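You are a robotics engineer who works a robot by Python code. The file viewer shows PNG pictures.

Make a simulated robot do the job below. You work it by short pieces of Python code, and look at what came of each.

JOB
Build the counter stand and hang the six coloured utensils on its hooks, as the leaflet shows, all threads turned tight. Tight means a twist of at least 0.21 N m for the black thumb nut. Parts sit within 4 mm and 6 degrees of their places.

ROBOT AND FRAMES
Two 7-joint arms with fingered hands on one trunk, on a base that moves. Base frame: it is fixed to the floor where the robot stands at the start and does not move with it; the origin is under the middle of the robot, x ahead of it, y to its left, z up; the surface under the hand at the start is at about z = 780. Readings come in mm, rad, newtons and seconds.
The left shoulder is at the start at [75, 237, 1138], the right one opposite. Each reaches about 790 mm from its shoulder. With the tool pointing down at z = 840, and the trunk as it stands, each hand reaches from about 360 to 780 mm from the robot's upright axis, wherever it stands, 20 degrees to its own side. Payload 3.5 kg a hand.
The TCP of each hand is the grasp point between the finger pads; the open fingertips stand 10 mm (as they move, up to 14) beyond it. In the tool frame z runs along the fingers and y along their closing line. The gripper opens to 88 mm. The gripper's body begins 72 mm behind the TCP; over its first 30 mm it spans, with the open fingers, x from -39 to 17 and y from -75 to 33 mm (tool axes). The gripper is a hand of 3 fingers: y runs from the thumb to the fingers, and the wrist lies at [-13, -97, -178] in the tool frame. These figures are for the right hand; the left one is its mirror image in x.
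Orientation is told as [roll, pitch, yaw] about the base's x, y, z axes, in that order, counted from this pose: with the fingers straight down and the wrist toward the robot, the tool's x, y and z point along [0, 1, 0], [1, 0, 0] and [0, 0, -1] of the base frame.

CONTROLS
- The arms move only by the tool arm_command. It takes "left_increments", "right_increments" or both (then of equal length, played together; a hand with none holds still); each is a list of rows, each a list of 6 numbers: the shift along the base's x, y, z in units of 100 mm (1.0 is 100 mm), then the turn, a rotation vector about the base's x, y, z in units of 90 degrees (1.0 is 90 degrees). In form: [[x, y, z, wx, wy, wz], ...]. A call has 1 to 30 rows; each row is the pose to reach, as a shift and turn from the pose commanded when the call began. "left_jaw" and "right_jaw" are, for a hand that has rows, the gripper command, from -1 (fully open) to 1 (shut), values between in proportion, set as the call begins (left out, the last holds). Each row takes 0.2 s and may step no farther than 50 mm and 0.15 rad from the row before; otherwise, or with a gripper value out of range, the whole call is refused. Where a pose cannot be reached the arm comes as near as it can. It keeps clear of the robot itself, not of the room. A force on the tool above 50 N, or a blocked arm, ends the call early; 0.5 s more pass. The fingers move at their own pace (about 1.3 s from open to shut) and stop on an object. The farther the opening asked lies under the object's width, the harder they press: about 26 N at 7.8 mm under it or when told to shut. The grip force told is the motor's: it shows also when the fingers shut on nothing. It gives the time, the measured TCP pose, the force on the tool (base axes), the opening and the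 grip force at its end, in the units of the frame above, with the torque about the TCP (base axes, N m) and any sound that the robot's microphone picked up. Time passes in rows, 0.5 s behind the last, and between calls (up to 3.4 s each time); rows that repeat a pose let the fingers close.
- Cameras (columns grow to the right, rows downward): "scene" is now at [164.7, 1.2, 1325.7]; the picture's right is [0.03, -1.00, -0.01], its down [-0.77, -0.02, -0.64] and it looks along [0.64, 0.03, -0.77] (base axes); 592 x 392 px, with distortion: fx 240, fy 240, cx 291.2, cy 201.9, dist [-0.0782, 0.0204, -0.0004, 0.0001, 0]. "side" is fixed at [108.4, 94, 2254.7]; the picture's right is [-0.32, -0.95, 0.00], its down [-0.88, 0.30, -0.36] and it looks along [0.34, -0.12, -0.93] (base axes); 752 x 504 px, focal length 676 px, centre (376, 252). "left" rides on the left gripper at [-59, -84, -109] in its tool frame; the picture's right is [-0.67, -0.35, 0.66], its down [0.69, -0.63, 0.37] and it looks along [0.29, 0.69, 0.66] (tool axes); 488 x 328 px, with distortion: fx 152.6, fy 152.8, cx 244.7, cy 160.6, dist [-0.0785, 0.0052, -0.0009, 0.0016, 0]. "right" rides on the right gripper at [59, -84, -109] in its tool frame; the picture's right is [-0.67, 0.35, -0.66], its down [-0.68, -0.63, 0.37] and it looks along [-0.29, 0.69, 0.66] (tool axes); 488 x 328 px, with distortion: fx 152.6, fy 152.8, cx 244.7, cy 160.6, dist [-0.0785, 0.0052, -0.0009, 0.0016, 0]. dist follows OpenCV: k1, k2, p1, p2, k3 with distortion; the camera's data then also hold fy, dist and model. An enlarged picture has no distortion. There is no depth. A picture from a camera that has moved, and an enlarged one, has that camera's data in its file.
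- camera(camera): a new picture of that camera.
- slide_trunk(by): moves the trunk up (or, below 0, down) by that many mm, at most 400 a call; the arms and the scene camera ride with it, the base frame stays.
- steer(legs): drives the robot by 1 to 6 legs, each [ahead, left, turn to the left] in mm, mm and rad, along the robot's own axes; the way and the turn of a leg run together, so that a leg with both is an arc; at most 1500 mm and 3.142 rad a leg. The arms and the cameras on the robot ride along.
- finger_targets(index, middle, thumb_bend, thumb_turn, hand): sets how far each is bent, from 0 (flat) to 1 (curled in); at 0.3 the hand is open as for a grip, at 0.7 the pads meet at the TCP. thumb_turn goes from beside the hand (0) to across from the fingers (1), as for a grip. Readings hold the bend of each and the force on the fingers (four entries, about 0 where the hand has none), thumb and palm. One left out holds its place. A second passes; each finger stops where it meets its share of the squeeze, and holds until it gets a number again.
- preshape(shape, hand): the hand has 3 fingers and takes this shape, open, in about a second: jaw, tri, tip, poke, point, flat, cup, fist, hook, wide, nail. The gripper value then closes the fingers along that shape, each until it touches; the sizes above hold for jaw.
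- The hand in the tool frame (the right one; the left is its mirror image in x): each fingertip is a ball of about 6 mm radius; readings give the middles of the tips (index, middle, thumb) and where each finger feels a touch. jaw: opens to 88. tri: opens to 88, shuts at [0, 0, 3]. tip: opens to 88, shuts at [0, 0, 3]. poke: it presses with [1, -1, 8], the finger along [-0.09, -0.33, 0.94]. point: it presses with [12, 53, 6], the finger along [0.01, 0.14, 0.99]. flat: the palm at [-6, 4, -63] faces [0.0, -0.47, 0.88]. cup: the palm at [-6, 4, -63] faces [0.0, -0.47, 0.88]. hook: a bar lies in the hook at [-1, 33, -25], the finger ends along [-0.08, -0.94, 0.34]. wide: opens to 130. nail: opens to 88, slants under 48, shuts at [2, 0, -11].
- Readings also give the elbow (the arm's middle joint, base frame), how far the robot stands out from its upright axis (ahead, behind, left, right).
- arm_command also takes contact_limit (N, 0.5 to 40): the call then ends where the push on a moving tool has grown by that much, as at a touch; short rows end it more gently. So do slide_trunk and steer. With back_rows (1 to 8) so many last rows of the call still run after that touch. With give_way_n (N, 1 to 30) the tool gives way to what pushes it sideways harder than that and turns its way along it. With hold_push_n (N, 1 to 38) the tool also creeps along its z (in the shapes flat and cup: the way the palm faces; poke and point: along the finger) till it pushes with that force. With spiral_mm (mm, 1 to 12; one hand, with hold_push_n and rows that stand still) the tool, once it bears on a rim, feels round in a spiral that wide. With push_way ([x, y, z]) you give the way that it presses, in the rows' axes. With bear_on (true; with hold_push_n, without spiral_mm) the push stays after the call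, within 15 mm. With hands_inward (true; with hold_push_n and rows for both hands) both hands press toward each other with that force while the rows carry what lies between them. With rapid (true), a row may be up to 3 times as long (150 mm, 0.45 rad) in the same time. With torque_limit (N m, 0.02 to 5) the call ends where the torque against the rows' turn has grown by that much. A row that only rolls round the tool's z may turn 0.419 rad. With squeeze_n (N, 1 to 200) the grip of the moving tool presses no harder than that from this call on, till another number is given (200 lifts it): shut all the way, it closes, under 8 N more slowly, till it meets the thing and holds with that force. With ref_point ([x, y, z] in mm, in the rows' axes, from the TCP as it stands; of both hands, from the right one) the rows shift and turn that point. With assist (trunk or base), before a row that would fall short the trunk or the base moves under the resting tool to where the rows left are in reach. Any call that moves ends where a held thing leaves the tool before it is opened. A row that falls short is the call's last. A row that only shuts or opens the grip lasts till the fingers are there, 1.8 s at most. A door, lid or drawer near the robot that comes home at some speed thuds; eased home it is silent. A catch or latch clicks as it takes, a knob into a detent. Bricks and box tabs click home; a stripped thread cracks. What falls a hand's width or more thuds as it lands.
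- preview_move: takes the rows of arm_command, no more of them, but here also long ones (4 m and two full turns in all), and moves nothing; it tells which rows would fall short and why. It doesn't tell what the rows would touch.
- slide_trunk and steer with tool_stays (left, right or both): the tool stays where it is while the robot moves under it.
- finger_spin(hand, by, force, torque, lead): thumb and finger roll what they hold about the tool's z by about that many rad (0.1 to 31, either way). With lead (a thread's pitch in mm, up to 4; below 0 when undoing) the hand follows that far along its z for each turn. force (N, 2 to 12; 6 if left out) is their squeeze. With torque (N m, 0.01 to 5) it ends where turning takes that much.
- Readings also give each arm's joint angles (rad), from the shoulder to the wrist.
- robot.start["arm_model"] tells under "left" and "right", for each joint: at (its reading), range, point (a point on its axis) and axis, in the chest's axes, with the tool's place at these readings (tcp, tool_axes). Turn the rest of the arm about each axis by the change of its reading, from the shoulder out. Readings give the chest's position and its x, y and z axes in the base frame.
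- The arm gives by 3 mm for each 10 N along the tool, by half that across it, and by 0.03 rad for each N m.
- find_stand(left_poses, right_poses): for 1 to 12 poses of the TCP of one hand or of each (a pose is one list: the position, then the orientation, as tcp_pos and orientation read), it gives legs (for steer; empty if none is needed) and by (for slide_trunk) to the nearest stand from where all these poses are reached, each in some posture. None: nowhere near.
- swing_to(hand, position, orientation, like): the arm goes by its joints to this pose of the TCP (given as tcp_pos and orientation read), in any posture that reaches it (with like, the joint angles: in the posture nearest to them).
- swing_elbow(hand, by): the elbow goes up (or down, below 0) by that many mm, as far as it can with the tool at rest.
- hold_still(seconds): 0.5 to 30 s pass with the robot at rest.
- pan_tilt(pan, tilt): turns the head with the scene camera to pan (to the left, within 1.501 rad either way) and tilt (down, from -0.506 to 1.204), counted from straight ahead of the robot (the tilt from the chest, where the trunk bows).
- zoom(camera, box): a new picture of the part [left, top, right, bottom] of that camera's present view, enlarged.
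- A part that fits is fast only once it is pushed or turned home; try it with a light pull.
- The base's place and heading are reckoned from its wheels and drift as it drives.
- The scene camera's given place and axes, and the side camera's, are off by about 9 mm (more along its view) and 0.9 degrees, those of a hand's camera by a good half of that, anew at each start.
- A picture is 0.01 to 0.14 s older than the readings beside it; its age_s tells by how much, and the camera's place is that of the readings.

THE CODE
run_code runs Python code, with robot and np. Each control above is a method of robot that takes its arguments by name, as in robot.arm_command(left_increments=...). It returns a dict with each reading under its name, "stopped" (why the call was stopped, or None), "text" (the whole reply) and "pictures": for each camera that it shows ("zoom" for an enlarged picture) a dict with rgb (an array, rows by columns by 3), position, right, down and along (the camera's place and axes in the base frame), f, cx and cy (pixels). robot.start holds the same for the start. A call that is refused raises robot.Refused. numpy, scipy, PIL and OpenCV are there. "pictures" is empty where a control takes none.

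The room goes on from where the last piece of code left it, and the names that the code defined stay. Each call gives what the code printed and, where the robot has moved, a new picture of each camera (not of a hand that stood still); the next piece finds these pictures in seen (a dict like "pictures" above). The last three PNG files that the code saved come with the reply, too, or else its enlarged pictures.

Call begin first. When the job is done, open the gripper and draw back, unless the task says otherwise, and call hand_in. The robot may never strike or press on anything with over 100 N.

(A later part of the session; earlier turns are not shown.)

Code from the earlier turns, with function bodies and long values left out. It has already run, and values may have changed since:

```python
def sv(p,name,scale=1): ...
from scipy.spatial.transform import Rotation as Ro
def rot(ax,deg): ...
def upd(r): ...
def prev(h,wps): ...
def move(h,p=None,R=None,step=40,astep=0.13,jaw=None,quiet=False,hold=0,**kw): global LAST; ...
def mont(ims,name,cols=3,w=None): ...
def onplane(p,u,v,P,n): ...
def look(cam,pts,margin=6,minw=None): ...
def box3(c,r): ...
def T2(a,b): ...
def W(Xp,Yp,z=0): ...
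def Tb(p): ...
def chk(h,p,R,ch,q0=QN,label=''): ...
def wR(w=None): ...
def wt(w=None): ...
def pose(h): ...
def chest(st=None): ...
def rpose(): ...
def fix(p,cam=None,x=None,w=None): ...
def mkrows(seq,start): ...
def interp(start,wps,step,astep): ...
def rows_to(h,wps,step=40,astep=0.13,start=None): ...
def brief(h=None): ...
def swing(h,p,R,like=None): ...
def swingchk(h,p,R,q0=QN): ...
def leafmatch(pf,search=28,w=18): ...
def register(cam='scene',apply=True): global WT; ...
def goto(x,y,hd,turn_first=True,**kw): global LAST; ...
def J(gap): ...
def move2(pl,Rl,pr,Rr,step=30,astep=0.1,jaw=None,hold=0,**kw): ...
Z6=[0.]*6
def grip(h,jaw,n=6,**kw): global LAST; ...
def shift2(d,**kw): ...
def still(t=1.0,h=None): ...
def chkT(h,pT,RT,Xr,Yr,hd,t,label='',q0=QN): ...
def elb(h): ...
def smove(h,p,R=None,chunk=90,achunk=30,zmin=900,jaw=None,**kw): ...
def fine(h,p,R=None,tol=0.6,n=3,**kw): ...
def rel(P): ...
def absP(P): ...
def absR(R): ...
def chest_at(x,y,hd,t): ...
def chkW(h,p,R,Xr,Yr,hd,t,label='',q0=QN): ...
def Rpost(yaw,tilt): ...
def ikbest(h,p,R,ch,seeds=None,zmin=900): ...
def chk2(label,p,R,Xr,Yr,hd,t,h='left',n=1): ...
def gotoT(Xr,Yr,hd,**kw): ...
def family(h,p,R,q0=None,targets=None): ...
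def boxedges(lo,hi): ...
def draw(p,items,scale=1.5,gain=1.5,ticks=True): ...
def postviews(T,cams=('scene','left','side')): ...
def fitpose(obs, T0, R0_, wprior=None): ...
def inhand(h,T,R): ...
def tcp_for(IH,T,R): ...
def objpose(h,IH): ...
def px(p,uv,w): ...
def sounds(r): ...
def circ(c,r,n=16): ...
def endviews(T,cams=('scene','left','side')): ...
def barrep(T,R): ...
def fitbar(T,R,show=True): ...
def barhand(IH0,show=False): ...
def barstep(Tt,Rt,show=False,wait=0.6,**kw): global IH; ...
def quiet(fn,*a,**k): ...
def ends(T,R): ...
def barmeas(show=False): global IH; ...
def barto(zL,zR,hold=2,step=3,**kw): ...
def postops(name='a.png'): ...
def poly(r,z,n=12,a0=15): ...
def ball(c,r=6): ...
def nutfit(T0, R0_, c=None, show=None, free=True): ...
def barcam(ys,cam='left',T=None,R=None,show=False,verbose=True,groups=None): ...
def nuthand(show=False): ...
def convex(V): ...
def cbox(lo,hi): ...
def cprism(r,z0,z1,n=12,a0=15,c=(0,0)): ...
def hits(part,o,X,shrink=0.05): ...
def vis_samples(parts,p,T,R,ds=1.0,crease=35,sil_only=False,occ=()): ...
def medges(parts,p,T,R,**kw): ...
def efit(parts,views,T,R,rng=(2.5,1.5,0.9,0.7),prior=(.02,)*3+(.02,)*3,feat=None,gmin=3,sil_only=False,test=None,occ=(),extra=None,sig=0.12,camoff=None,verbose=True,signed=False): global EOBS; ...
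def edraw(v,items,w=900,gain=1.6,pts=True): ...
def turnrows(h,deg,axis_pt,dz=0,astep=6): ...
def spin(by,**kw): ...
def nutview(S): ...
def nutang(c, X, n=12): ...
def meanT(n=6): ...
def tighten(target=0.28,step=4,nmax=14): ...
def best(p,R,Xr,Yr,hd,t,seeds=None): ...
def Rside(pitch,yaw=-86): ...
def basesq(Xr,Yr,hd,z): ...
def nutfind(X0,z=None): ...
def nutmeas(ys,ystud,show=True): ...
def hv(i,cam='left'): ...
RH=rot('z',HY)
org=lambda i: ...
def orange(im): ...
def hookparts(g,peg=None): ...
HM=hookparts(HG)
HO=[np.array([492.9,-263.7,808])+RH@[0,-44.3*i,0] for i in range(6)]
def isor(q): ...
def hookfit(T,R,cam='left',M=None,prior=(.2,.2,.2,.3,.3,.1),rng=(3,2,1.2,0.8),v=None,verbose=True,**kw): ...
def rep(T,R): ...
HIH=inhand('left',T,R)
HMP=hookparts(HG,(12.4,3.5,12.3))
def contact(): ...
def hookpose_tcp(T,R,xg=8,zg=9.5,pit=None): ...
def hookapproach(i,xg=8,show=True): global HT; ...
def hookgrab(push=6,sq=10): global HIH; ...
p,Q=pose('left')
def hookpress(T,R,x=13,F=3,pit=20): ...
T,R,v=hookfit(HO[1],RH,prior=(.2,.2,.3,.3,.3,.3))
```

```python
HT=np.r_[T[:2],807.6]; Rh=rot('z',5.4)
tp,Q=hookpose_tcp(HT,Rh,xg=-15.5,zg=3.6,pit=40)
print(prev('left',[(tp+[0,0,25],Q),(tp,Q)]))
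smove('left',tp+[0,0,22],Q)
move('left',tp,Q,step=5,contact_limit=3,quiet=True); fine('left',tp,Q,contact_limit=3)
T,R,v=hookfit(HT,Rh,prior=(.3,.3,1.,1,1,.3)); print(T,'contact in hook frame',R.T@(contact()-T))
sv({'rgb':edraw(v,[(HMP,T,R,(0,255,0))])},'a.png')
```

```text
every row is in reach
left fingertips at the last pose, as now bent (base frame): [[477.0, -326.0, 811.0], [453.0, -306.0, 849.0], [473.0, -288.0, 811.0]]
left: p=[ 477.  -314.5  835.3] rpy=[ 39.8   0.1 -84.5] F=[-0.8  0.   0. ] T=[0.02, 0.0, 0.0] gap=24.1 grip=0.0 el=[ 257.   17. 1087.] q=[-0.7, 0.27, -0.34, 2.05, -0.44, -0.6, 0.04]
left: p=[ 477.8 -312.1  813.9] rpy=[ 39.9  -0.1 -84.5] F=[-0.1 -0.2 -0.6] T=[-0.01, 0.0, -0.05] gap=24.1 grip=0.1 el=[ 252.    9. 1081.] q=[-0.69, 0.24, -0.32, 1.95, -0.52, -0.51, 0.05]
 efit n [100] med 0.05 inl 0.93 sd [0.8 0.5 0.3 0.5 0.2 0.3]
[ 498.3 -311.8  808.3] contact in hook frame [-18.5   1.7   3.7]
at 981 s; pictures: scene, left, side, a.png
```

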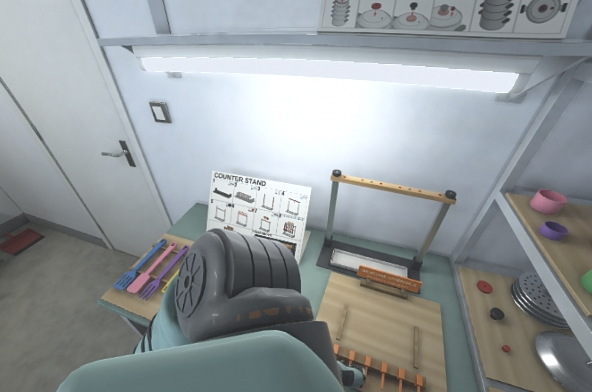

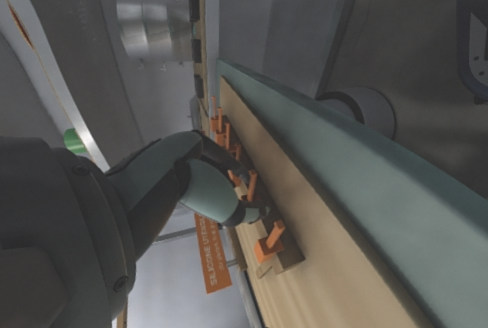

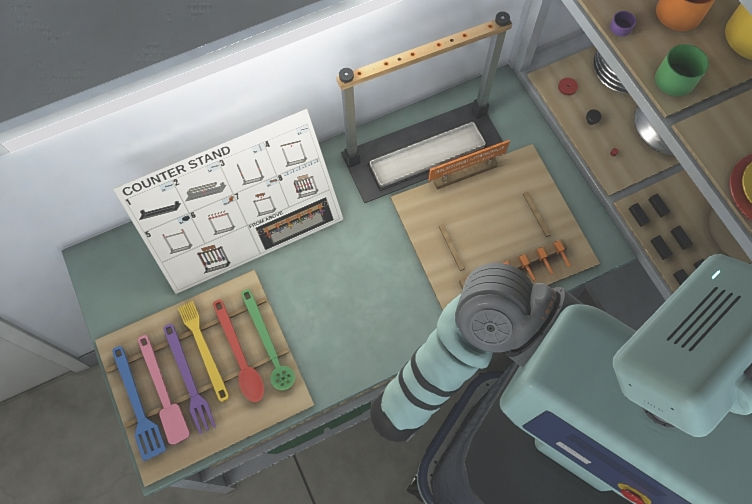

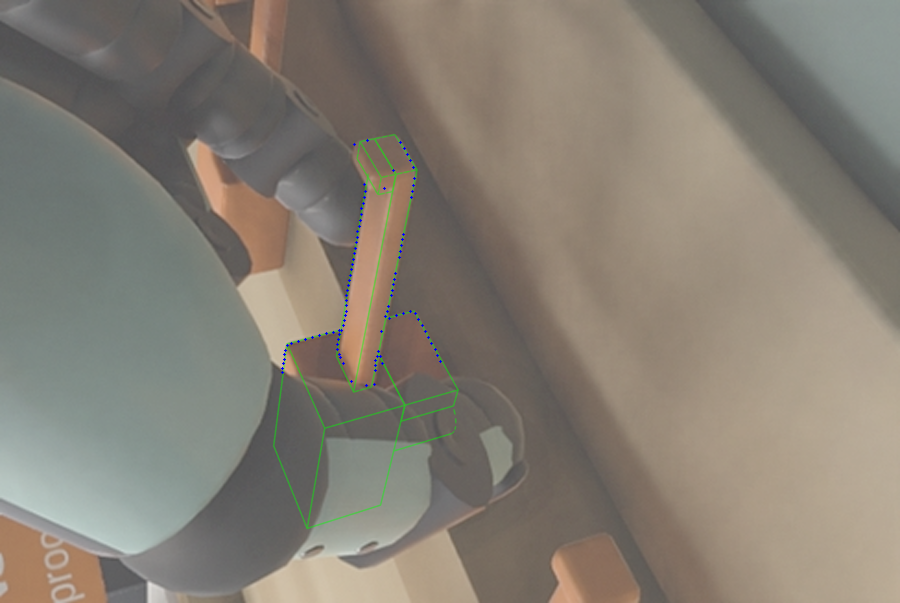

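```python
grip('left',1,n=8,squeeze_n=9)
T,R,v=hookfit(T,R,prior=(.5,.5,.5,.3,.3,.3)); print(T,np.degrees(Ro.from_matrix(R).as_rotvec())); rep(T,R); HIH=inhand('left',T,R); im1=edraw(v,[(HMP,T,R,(0,255,0))])
p,Q=pose('left'); move('left',p+[0,0,6],Q,step=2,hold=2)
T,R,v=hookfit(*objpose('left',HIH),prior=(.5,.5,.5,.1,.1,.1)); print(T,np.degrees(Ro.from_matrix(R).as_rotvec())); rep(T,R)
mont([im1,edraw(v,[(HMP,T,R,(0,255,0))]),draw(look('scene',box3(T,30)),[],scale=1.5)],'a.png',2)
```

```text
left: p=[ 478.  -312.   813.8] rpy=[ 39.8  -0.2 -84.5] F=[ 1.1  0.9 -0.1] T=[0.02, -0.02, 0.0] gap=0.0 grip=8.4 el=[ 252.    9. 1081.] q=[-0.69, 0.24, -0.32, 1.95, -0.52, -0.51, 0.05]
   tips [[-2.8, 1.9, 2.6], [7.8, -2.1, -50.3], [0.3, -4.6, 2.3]] ff [1.1, 0.0, 0.0, 0.0, 7.0, 0.1] [('left_touch', [[-2.7, 2.0, -10.3], None, [0.8, -2.0, -1.0]])]
 efit n [32] med 0.03 inl 0.94 sd [1.8 0.8 0.5 1.5 0.4 0.7]
[ 497.8 -311.   810.2] [8.9 0.1 2.4]
 tips in hook frame [[-20.3, -2.1, 0.2], [-18.4, 4.7, 1.4]] touch [[-28.4, -1.1, 10.2], [-20.0, 2.5, 4.6]] F [1.1, 0.9, -0.1] grip 8.4
left: p=[ 476.4 -312.5  820.5] rpy=[ 40.5  -0.1 -84.5] F=[-0.3  0.4 -0.7] T=[-0.01, -0.01, -0.01] gap=0.0 grip=8.9 el=[ 251.   11. 1084.] q=[-0.7, 0.24, -0.32, 1.98, -0.52, -0.53, 0.04]
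 efit n [17] med 0.10 inl 0.82 sd [1.7 0.7 0.5 1.2 0.4 0.9]
[ 497.5 -311.2  817.5] [-10.7  -2.7   9. ]
 tips in hook frame [[-21.0, 0.0, 0.8], [-18.2, 6.1, 3.5]] touch [[-29.0, -3.0, 11.0]] F [-0.3, 0.4, -0.7] grip 8.9
at 985 s; pictures: scene, left, side, a.png
```

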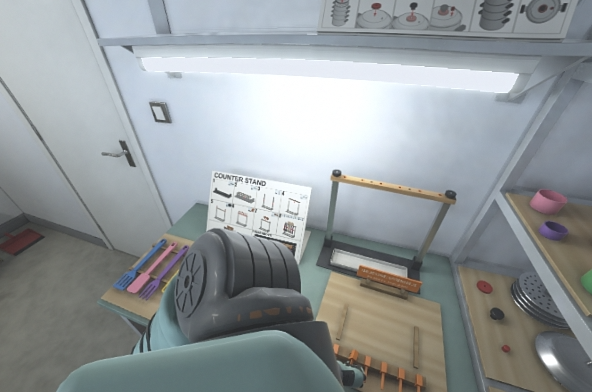

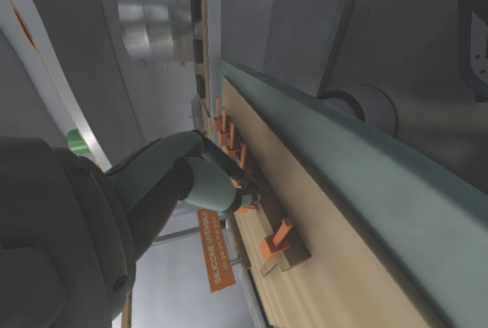

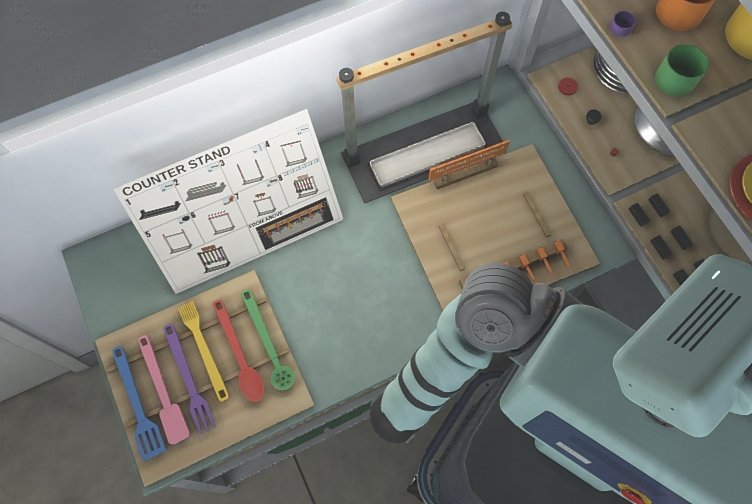

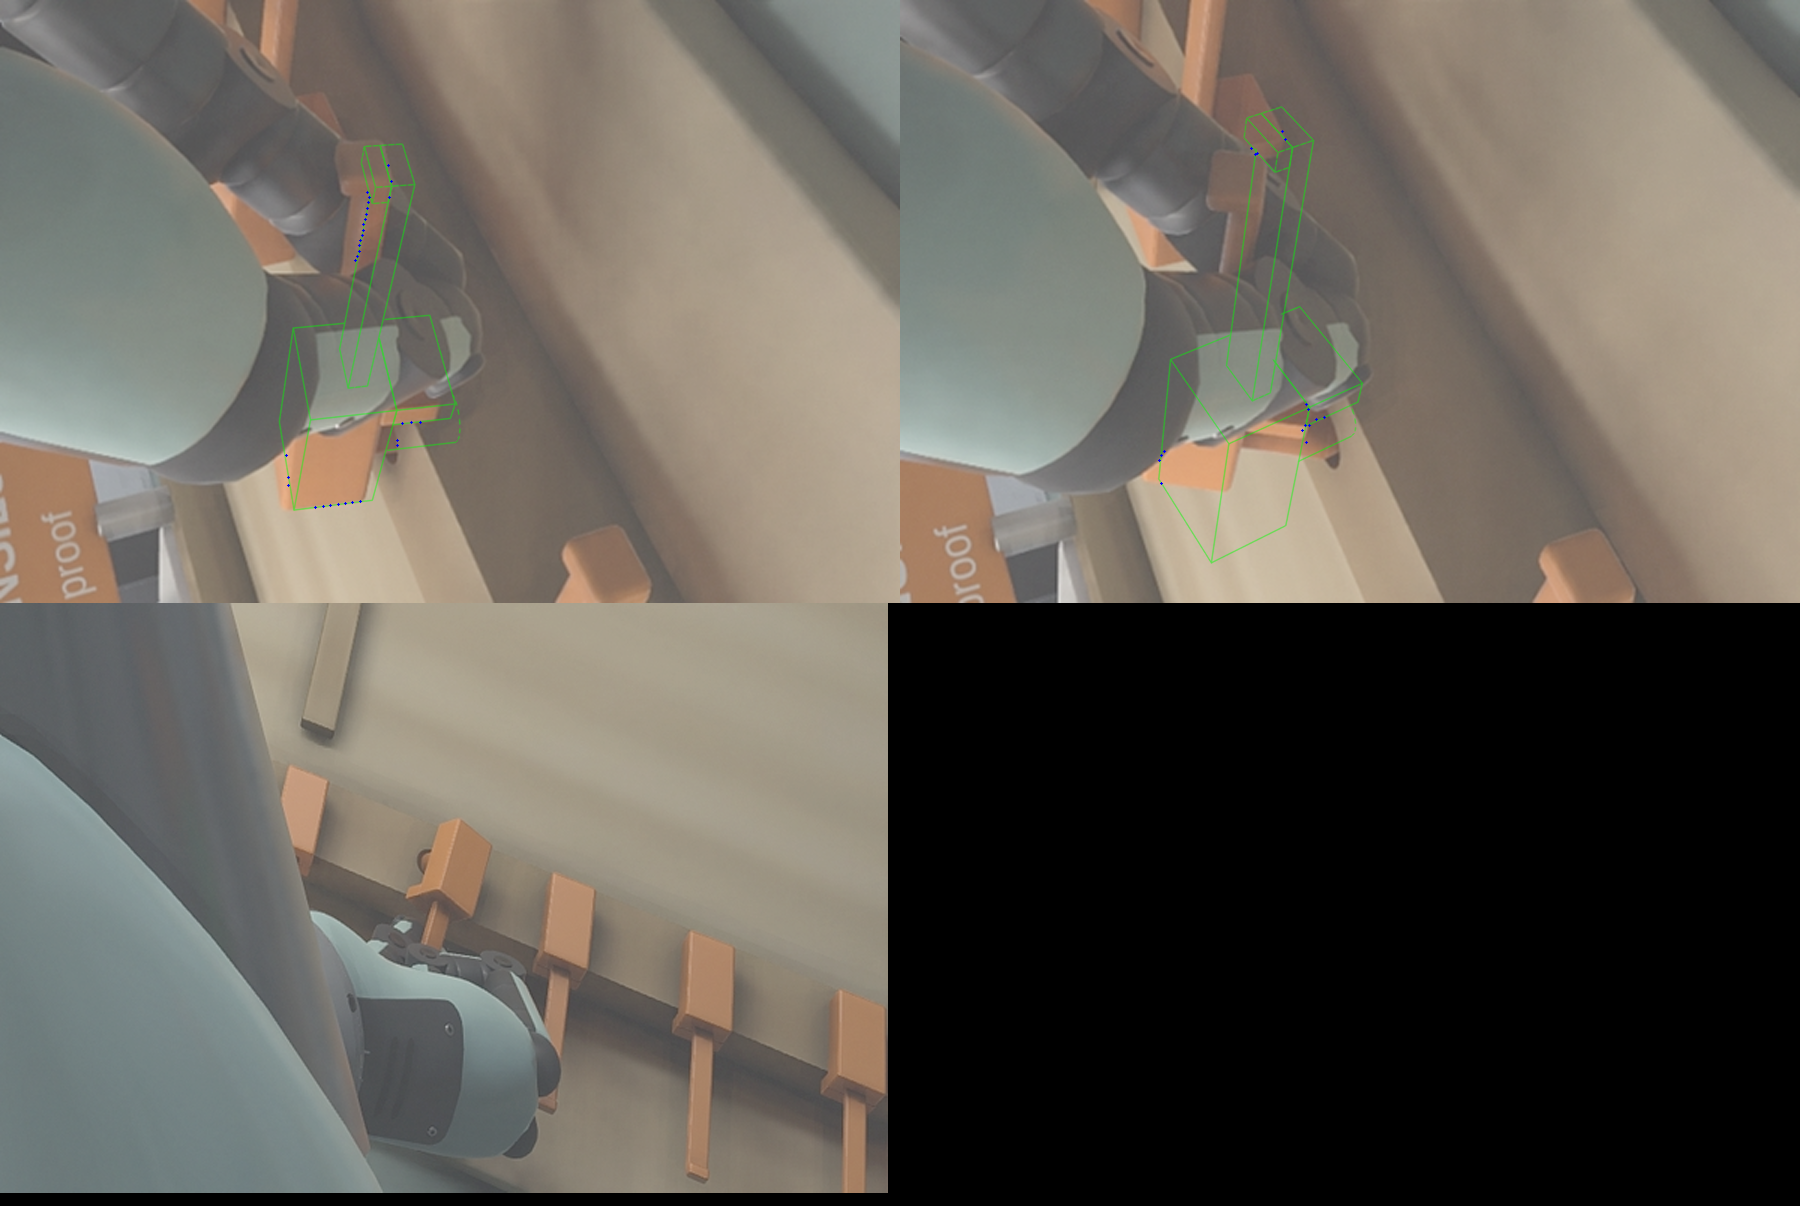

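```python
HOLE1=HO[1]+RH@[12.4,0,0]+[0.5,-2.5,0]
def hookfit2(T,R,cams=('left','scene'),prior=(.1,.1,.1,.03,.03,.03),rng=(4,3,2,1.2,0.8)):
    vs=[look(c,[T+R@[x,y,z] for x in(-48,25) for y in(-10,10) for z in(-18,14)],4) for c in cams]
    T,R=efit(HMP,vs,T,R,feat=orange,signed=True,sil_only=True,gmin=2,prior=prior,rng=rng,test=isor)
    return T,R,vs
R=rot('z',6)@rot('x',35); T=HOLE1+[0,0,-1]-R@[12.4,0,-12.3]
T,R,vs=hookfit2(T,R); print(T,np.degrees(Ro.from_matrix(R).as_euler('xyz')),'peg tip',T+R@[12.4,0,-12.3],'hole',HOLE1); rep(T,R)
mont([edraw(v,[(HMP,T,R,(0,255,0)),(circ([0,0,0],3.75),HOLE1,np.eye(3),(255,0,0))]) for v in vs],'a.png',2)
```

```text
efit n [35, 97] med 0.13 inl 0.70 sd [0.1 0.  0.1 0.5 0.2 0.2]
[ 494.  -312.   820.3] [31.3  3.6 -4. ] peg tip [ 506.1 -306.5  809.1] hole [ 508.  -309.8  808. ]
 tips in hook frame [[-16.8, -4.9, -1.3], [-15.7, 1.8, -3.5]] touch [[-25.3, -2.4, 8.6]] F [-0.3, 0.4, -0.7] grip 8.9
at 985 s; pictures: a.png
```

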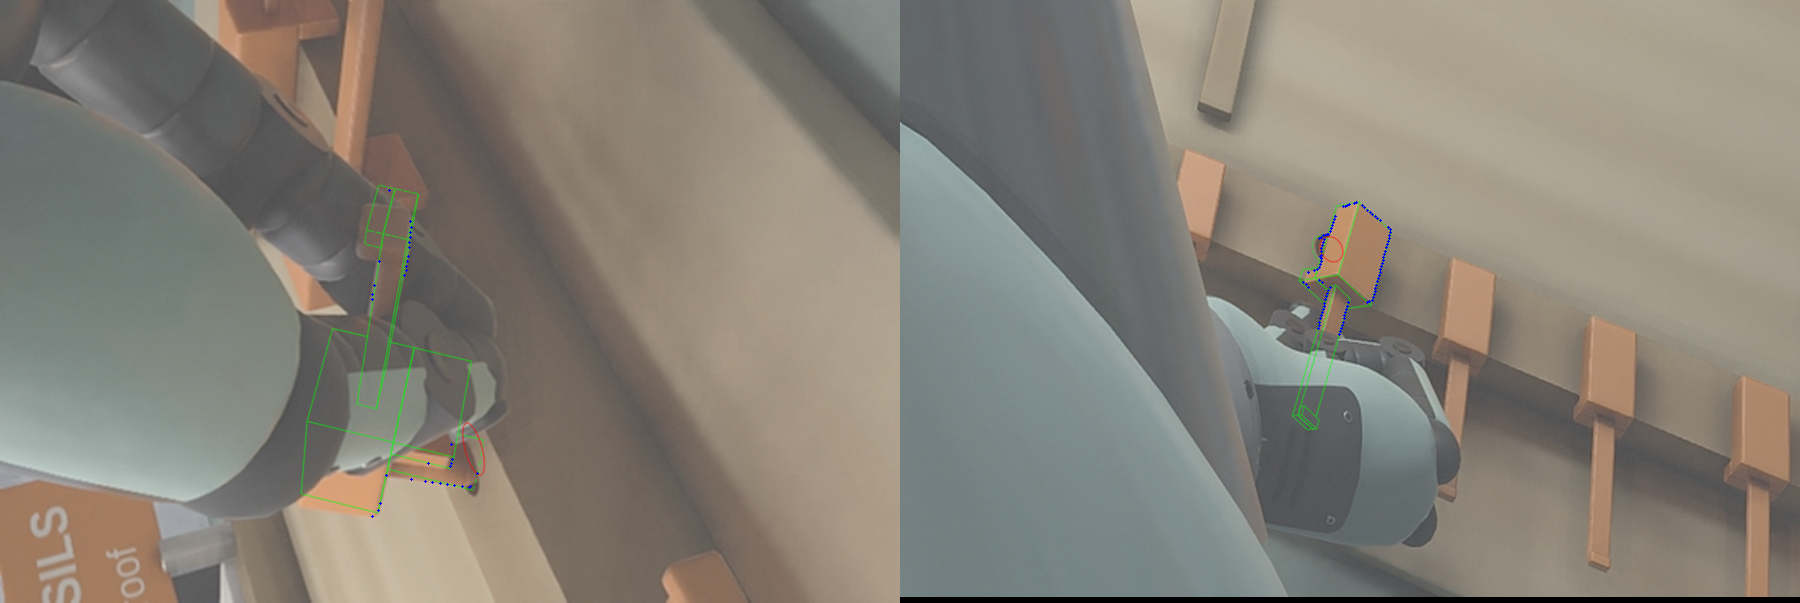

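```python
HIH=inhand('left',T,R); PEG=np.array([12.4,0,-12.3]); piv=T+R@PEG
p,Q=pose('left'); D=rot('z',4)@rot('x',-16)
print(prev('left',[(piv+D@(p-piv),D@Q)]))
move('left',piv+D@(p-piv)+[0,0,0.3],D@Q,step=3,astep=0.04,contact_limit=3)
T,R,vs=hookfit2(*objpose('left',HIH)); print(T,np.degrees(Ro.from_matrix(R).as_euler('xyz')),'peg tip',T+R@PEG); rep(T,R)
mont([edraw(v,[(HMP,T,R,(0,255,0))]) for v in vs],'a.png',2)
```

```text
every row is in reach
left fingertips at the last pose, as now bent (base frame): [[474.0, -308.0, 818.0], [446.0, -295.0, 863.0], [474.0, -300.0, 818.0]]
left: p=[ 477.9 -309.6  822.3] rpy=[ 38.7 -15.6 -80.5] F=[-0.1 -0.2  0.2] T=[0.01, -0.01, 0.01] gap=0.0 grip=9.2 el=[ 187.  -20. 1090.] q=[-0.79, 0.01, -0.12, 1.88, -0.8, 0.01, 0.07]
 efit n [37, 96] med 0.06 inl 0.86 sd [0.1 0.  0.1 0.4 0.1 0.2]
[ 493.9 -309.5  822.2] [16.   4.8 -5.7] peg tip [ 505.5 -307.2  809.4]
 tips in hook frame [[-14.9, -4.9, -2.1], [-15.0, 1.9, -3.9]] touch [[-23.3, -2.2, 8.9]] F [-0.1, -0.2, 0.2] grip 9.2
at 987 s; pictures: scene, left, side, a.png
```

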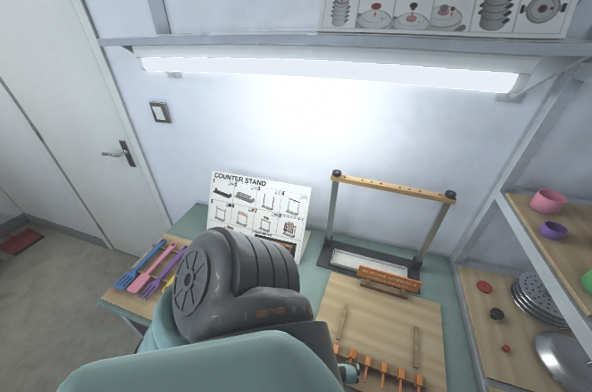

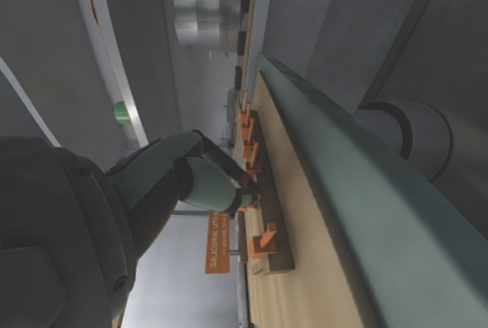

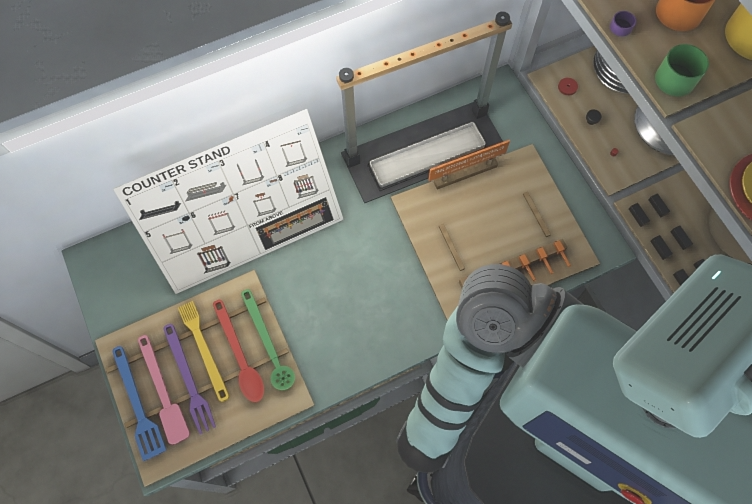

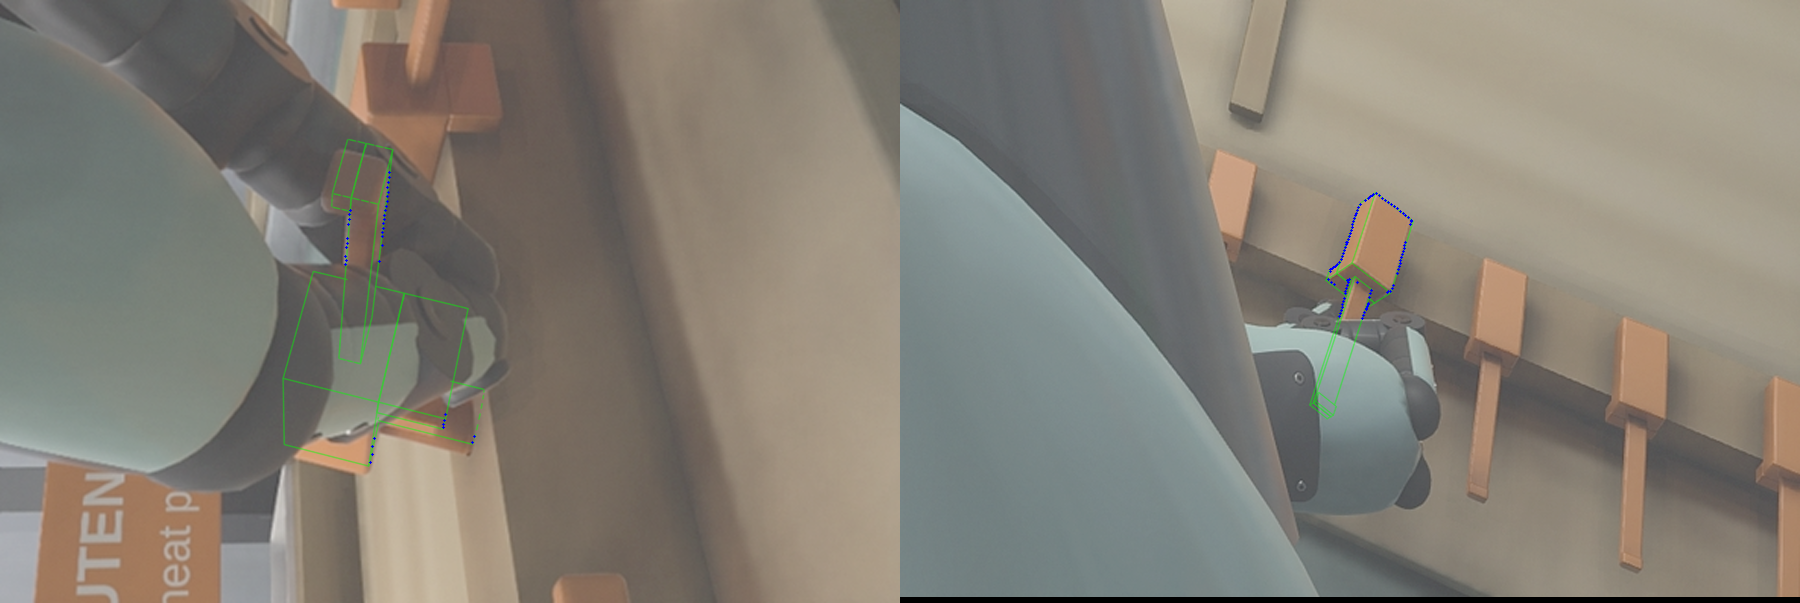

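```python
HIH=inhand('left',T,R); piv=T+R@PEG
p,Q=pose('left'); D=rot('z',6)@rot('x',-10)
print(prev('left',[(piv+D@(p-piv),D@Q)]))
move('left',piv+D@(p-piv)+[0.5,0,-1.0],D@Q,step=3,astep=0.04,contact_limit=3)
T,R,vs=hookfit2(*objpose('left',HIH)); print(T,np.degrees(Ro.from_matrix(R).as_euler('xyz')),'peg tip',T+R@PEG); HIH=inhand('left',T,R)
ims=[edraw(v,[(HMP,T,R,(0,255,0))]) for v in vs]
p,Q=pose('left'); move('left',p+[0,0,-4],Q,step=1,contact_limit=2.5)
T,R,vs=hookfit2(*objpose('left',HIH)); print(T,np.degrees(Ro.from_matrix(R).as_euler('xyz')),'peg tip',T+R@PEG); rep(T,R); HIH=inhand('left',T,R)
mont(ims+[edraw(v,[(HMP,T,R,(0,255,0))]) for v in vs],'a.png',2)
```

```text
every row is in reach
left fingertips at the last pose, as now bent (base frame): [[475.0, -309.0, 819.0], [445.0, -292.0, 861.0], [474.0, -302.0, 819.0]]
left: p=[ 477.6 -313.1  820.9] rpy=[ 36.9 -25.7 -74. ] F=[-0.5  0.3 -0.1] T=[0.01, 0.02, 0.02] gap=0.0 grip=9.1 el=[ 248.   15. 1088.] q=[-0.72, 0.24, -0.33, 1.78, -1.94, -0.46, 1.75]
 efit n [39, 97] med 0.10 inl 0.80 sd [0.1 0.  0.1 0.3 0.1 0.2]
[ 494.3 -308.9  821.8] [ 3.5  3.5 -0.6] peg tip [ 506.  -308.3  808.8]
left: p=[ 478.5 -312.7  816.3] rpy=[ 36.9 -25.7 -74.1] F=[0.2 0.2 0.1] T=[0.0, 0.0, 0.02] gap=0.0 grip=9.1 el=[ 250.   11. 1086.] q=[-0.72, 0.24, -0.34, 1.76, -1.94, -0.47, 1.77]
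 efit n [34, 100] med 0.08 inl 0.81 sd [0.1 0.  0.1 0.3 0.2 0.2]
[ 494.8 -308.7  817.2] [ 4.6  6.4 -0.7] peg tip [ 505.8 -307.9  803.6]
 tips in hook frame [[-15.0, -7.3, -3.7], [-14.1, -0.5, -4.0]] touch [[-23.2, -4.3, 5.6]] F [0.2, 0.2, 0.1] grip 9.1
at 991 s; pictures: scene, left, side, a.png
```

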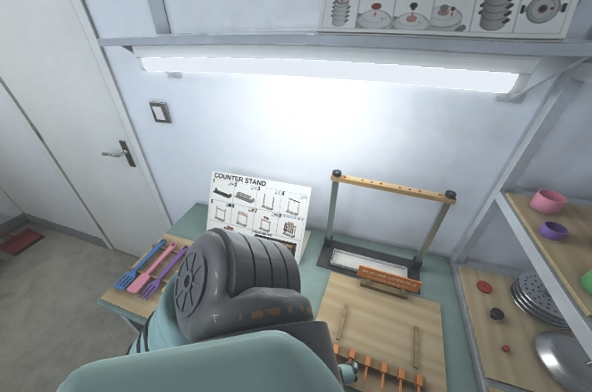

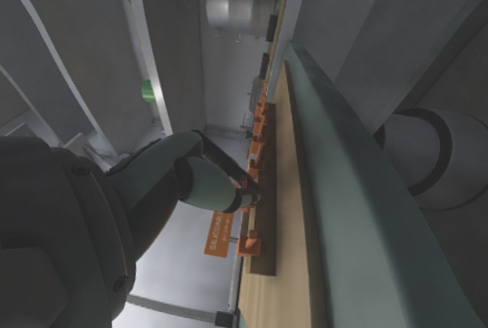

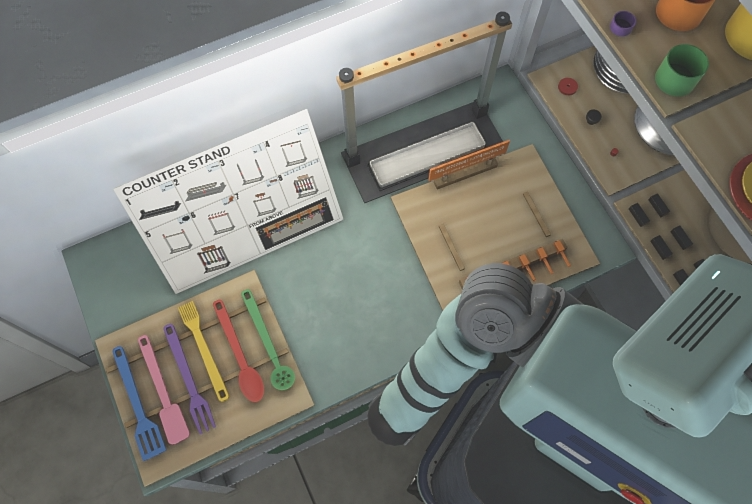

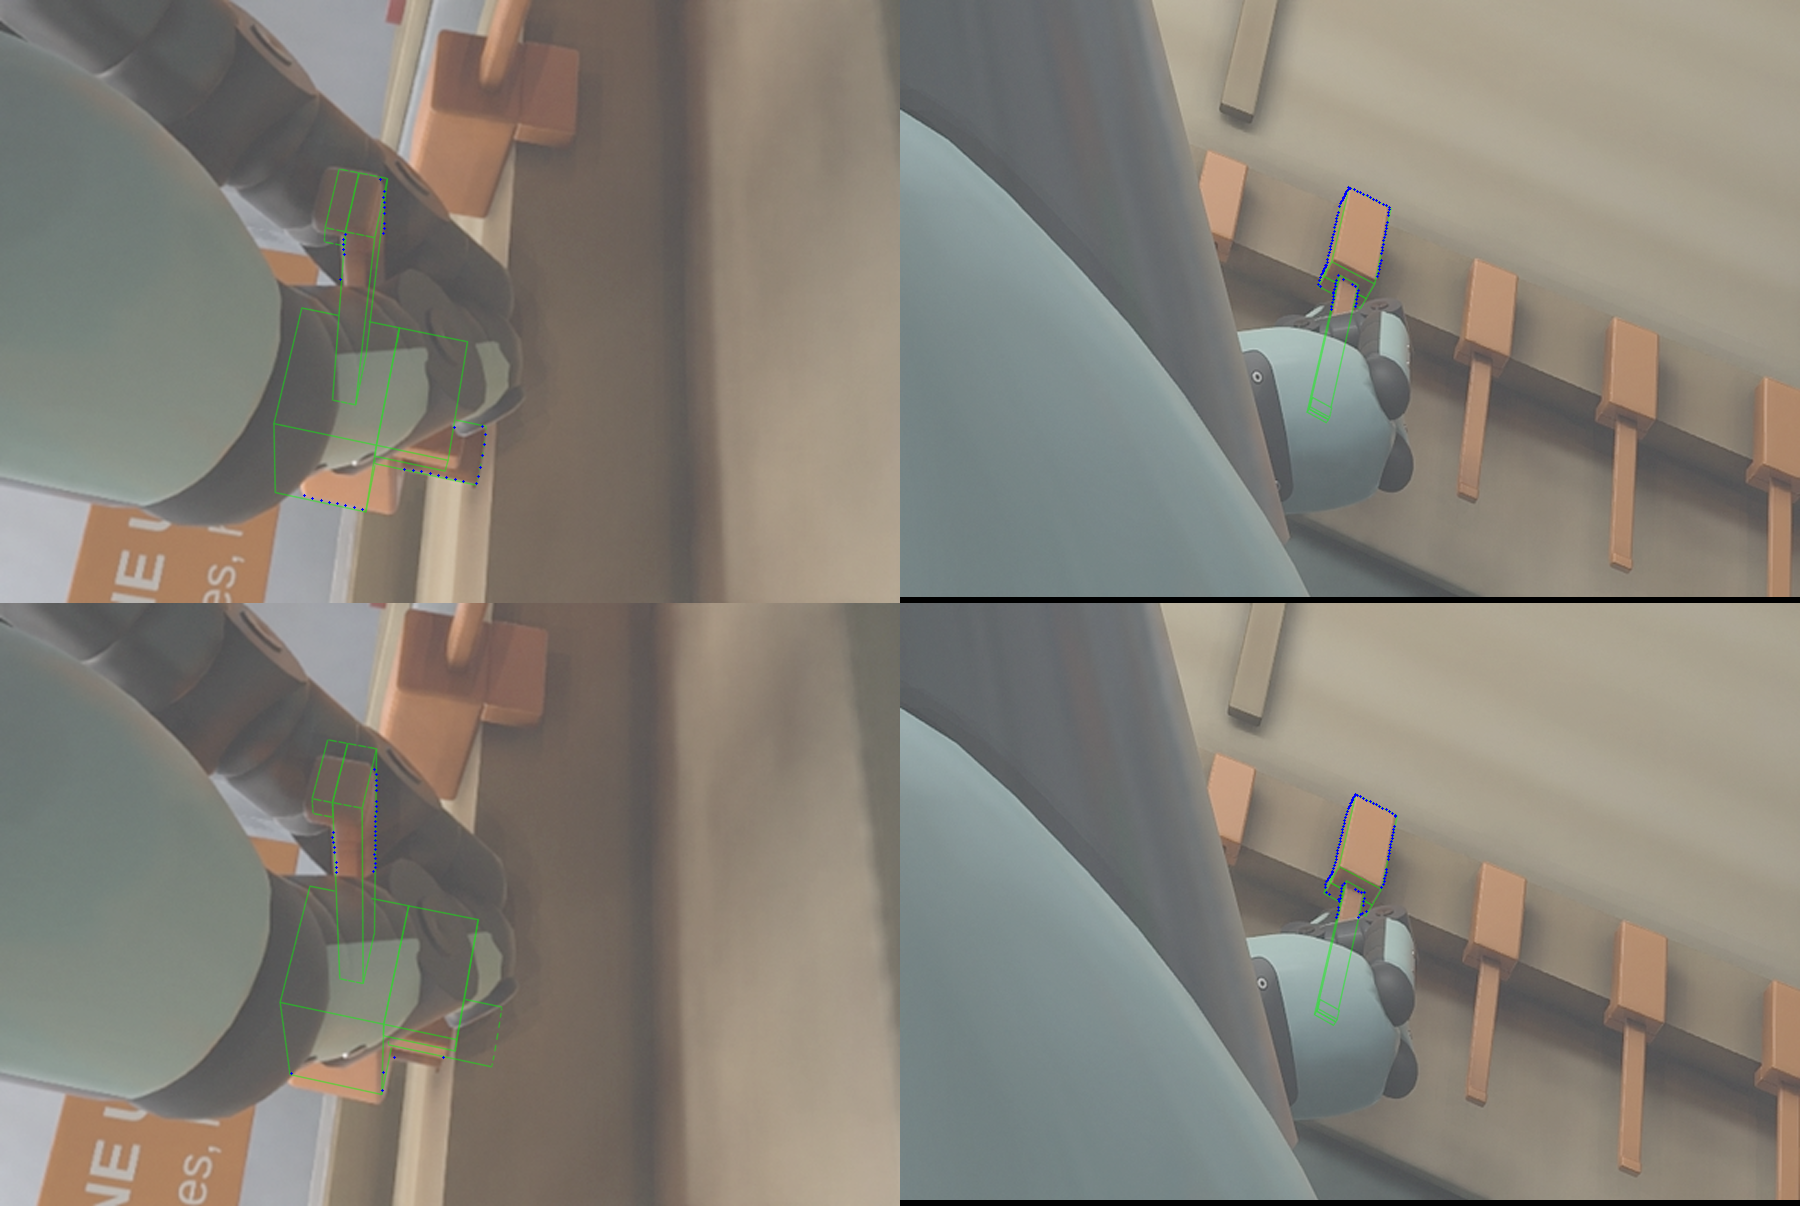

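```python
p,Q=pose('left'); move('left',p+[-0.5,0.3,-6.5],rot('x',4)@Q,step=1,contact_limit=2.5)
T,R,vs=hookfit2(*objpose('left',HIH)); print(T,np.degrees(Ro.from_matrix(R).as_euler('xyz')),'peg tip',T+R@PEG); rep(T,R); HIH=inhand('left',T,R)
mont([edraw(v,[(HMP,T,R,(0,255,0))]) for v in vs],'a.png',2)
```

```text
left: p=[ 477.8 -309.9  809.6] rpy=[ 38.2 -21.7 -74.2] F=[-0.5  0.3 -0.5] T=[-0.01, 0.0, 0.03] gap=0.0 grip=9.1 el=[ 236.    8. 1086.] q=[-0.72, 0.19, -0.31, 1.77, -1.87, -0.42, 1.59]
 efit n [32, 104] med 0.10 inl 0.83 sd [0.1 0.  0.1 0.4 0.2 0.2]
[ 494.6 -309.1  810.7] [ 8.7  2.5 -2.5] peg tip [ 506.5 -307.8  798. ]
 tips in hook frame [[-16.6, -5.3, -4.2], [-16.1, 1.8, -3.2]] touch [[-24.9, -2.9, 6.6]] F [-0.5, 0.3, -0.5] grip 9.1
at 993 s; pictures: scene, left, side, a.png
```

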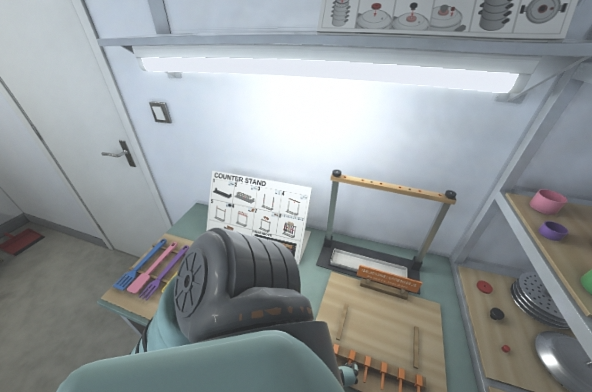

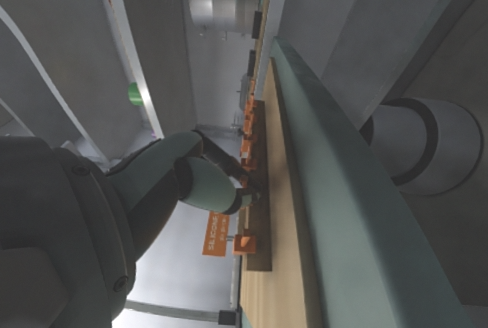

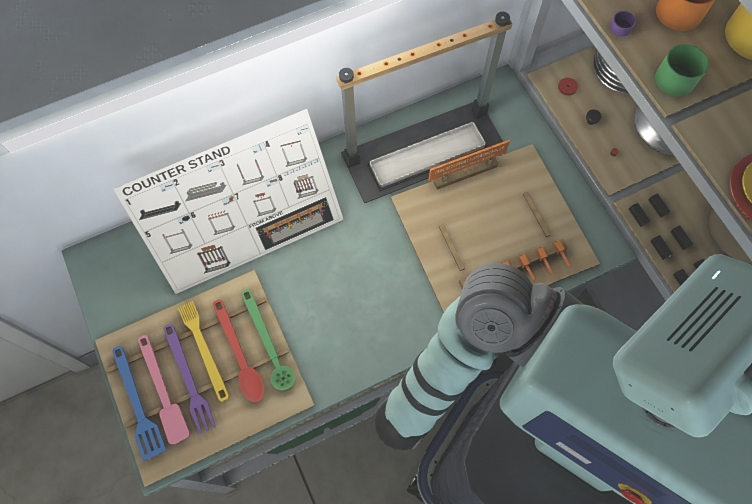

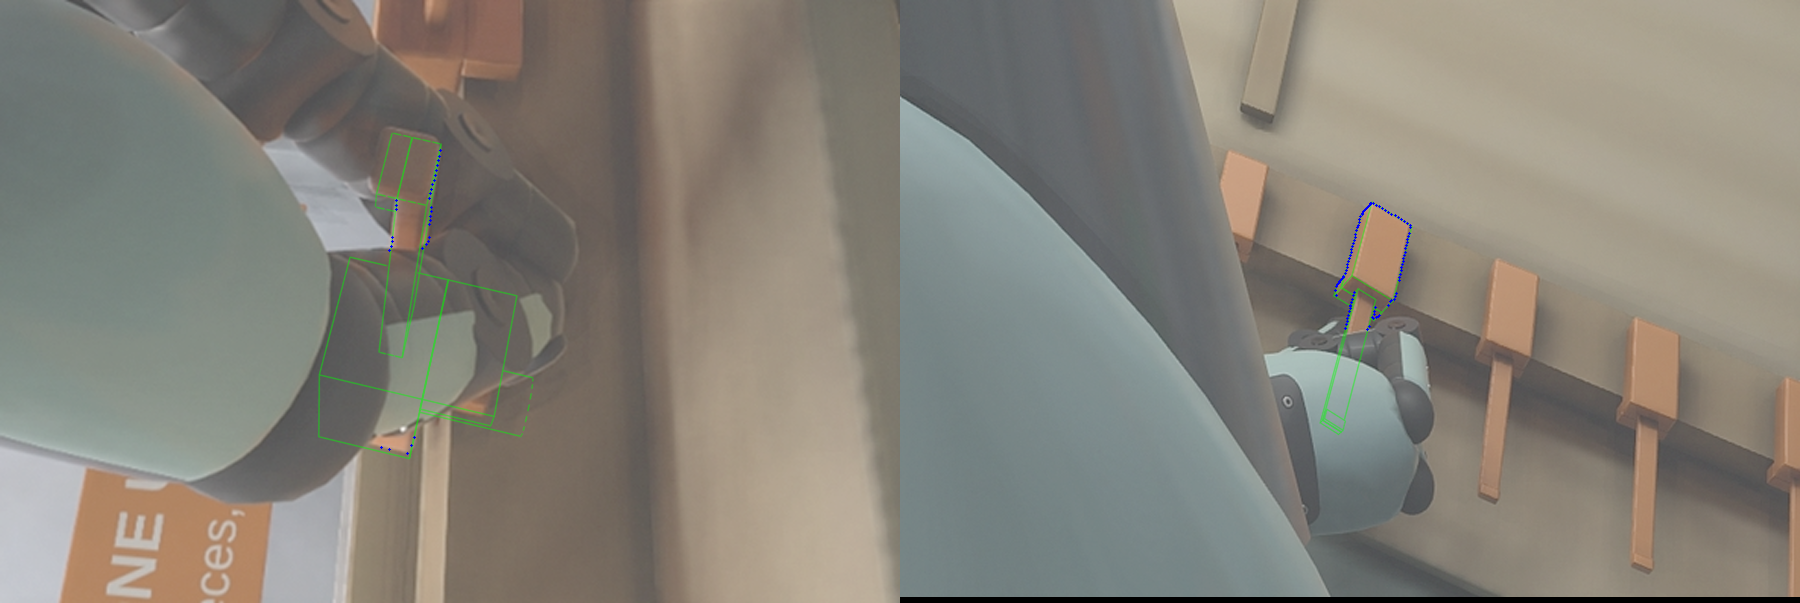

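```python
grip('left',J(15),n=6)
p,Q=pose('left'); move('left',p+Q@[0,0,-14]+[0,0,14],Q,step=3,contact_limit=3)
tp,Q=hookpose_tcp(HO[1],RH,7,pit=20)
smove('left',tp+[0,0,30],Q,jaw=J(25))
T,R,v=hookfit(HO[1],RH,prior=(.2,.2,.3,.1,.1,.1),rng=(4,3,2,1.2,.8)); print(T,np.degrees(Ro.from_matrix(R).as_rotvec()))
sv({'rgb':edraw(v,[(HM,T,R,(0,255,0))])},'a.png')
```

```text
left: p=[ 478.2 -310.1  809.2] rpy=[ 38.2 -21.7 -74.2] F=[ 0.8 -0.7 -0.1] T=[-0.03, 0.0, -0.03] gap=14.6 grip=0.0 el=[ 240.    2. 1082.] q=[-0.72, 0.2, -0.31, 1.76, -1.87, -0.42, 1.59]
   tips [[0.4, 13.7, 2.9], [6.5, -2.6, -39.5], [0.2, -14.2, 3.1]] ff [0.0, 0.0, 0.0, 0.0, 0.0, 0.1] []
left: p=[ 468.7 -307.8  833.6] rpy=[ 38.2 -21.7 -74.2] F=[-0.4 -0.4  0.3] T=[0.0, 0.01, -0.03] gap=14.6 grip=0.1 el=[ 226.   15. 1097.] q=[-0.78, 0.2, -0.33, 1.88, -1.74, -0.41, 1.42]
left: p=[ 500.3 -305.   851.2] rpy=[ 20.   -0.2 -87. ] F=[-0.6  0.1 -0.4] T=[0.02, 0.02, 0.03] gap=23.5 grip=0.1 el=[ 445.   47. 1146.] q=[-0.46, 0.91, -0.53, 2.15, 0.07, -0.76, 0.53]
 efit n [160] med 0.07 inl 0.96 sd [0.2 0.2 0.3 0.6 0.4 0.3]
[ 495.9 -309.6  806.2] [-0.4 -0.8  0.8]
at 1000 s; pictures: scene, left, side, a.png
```

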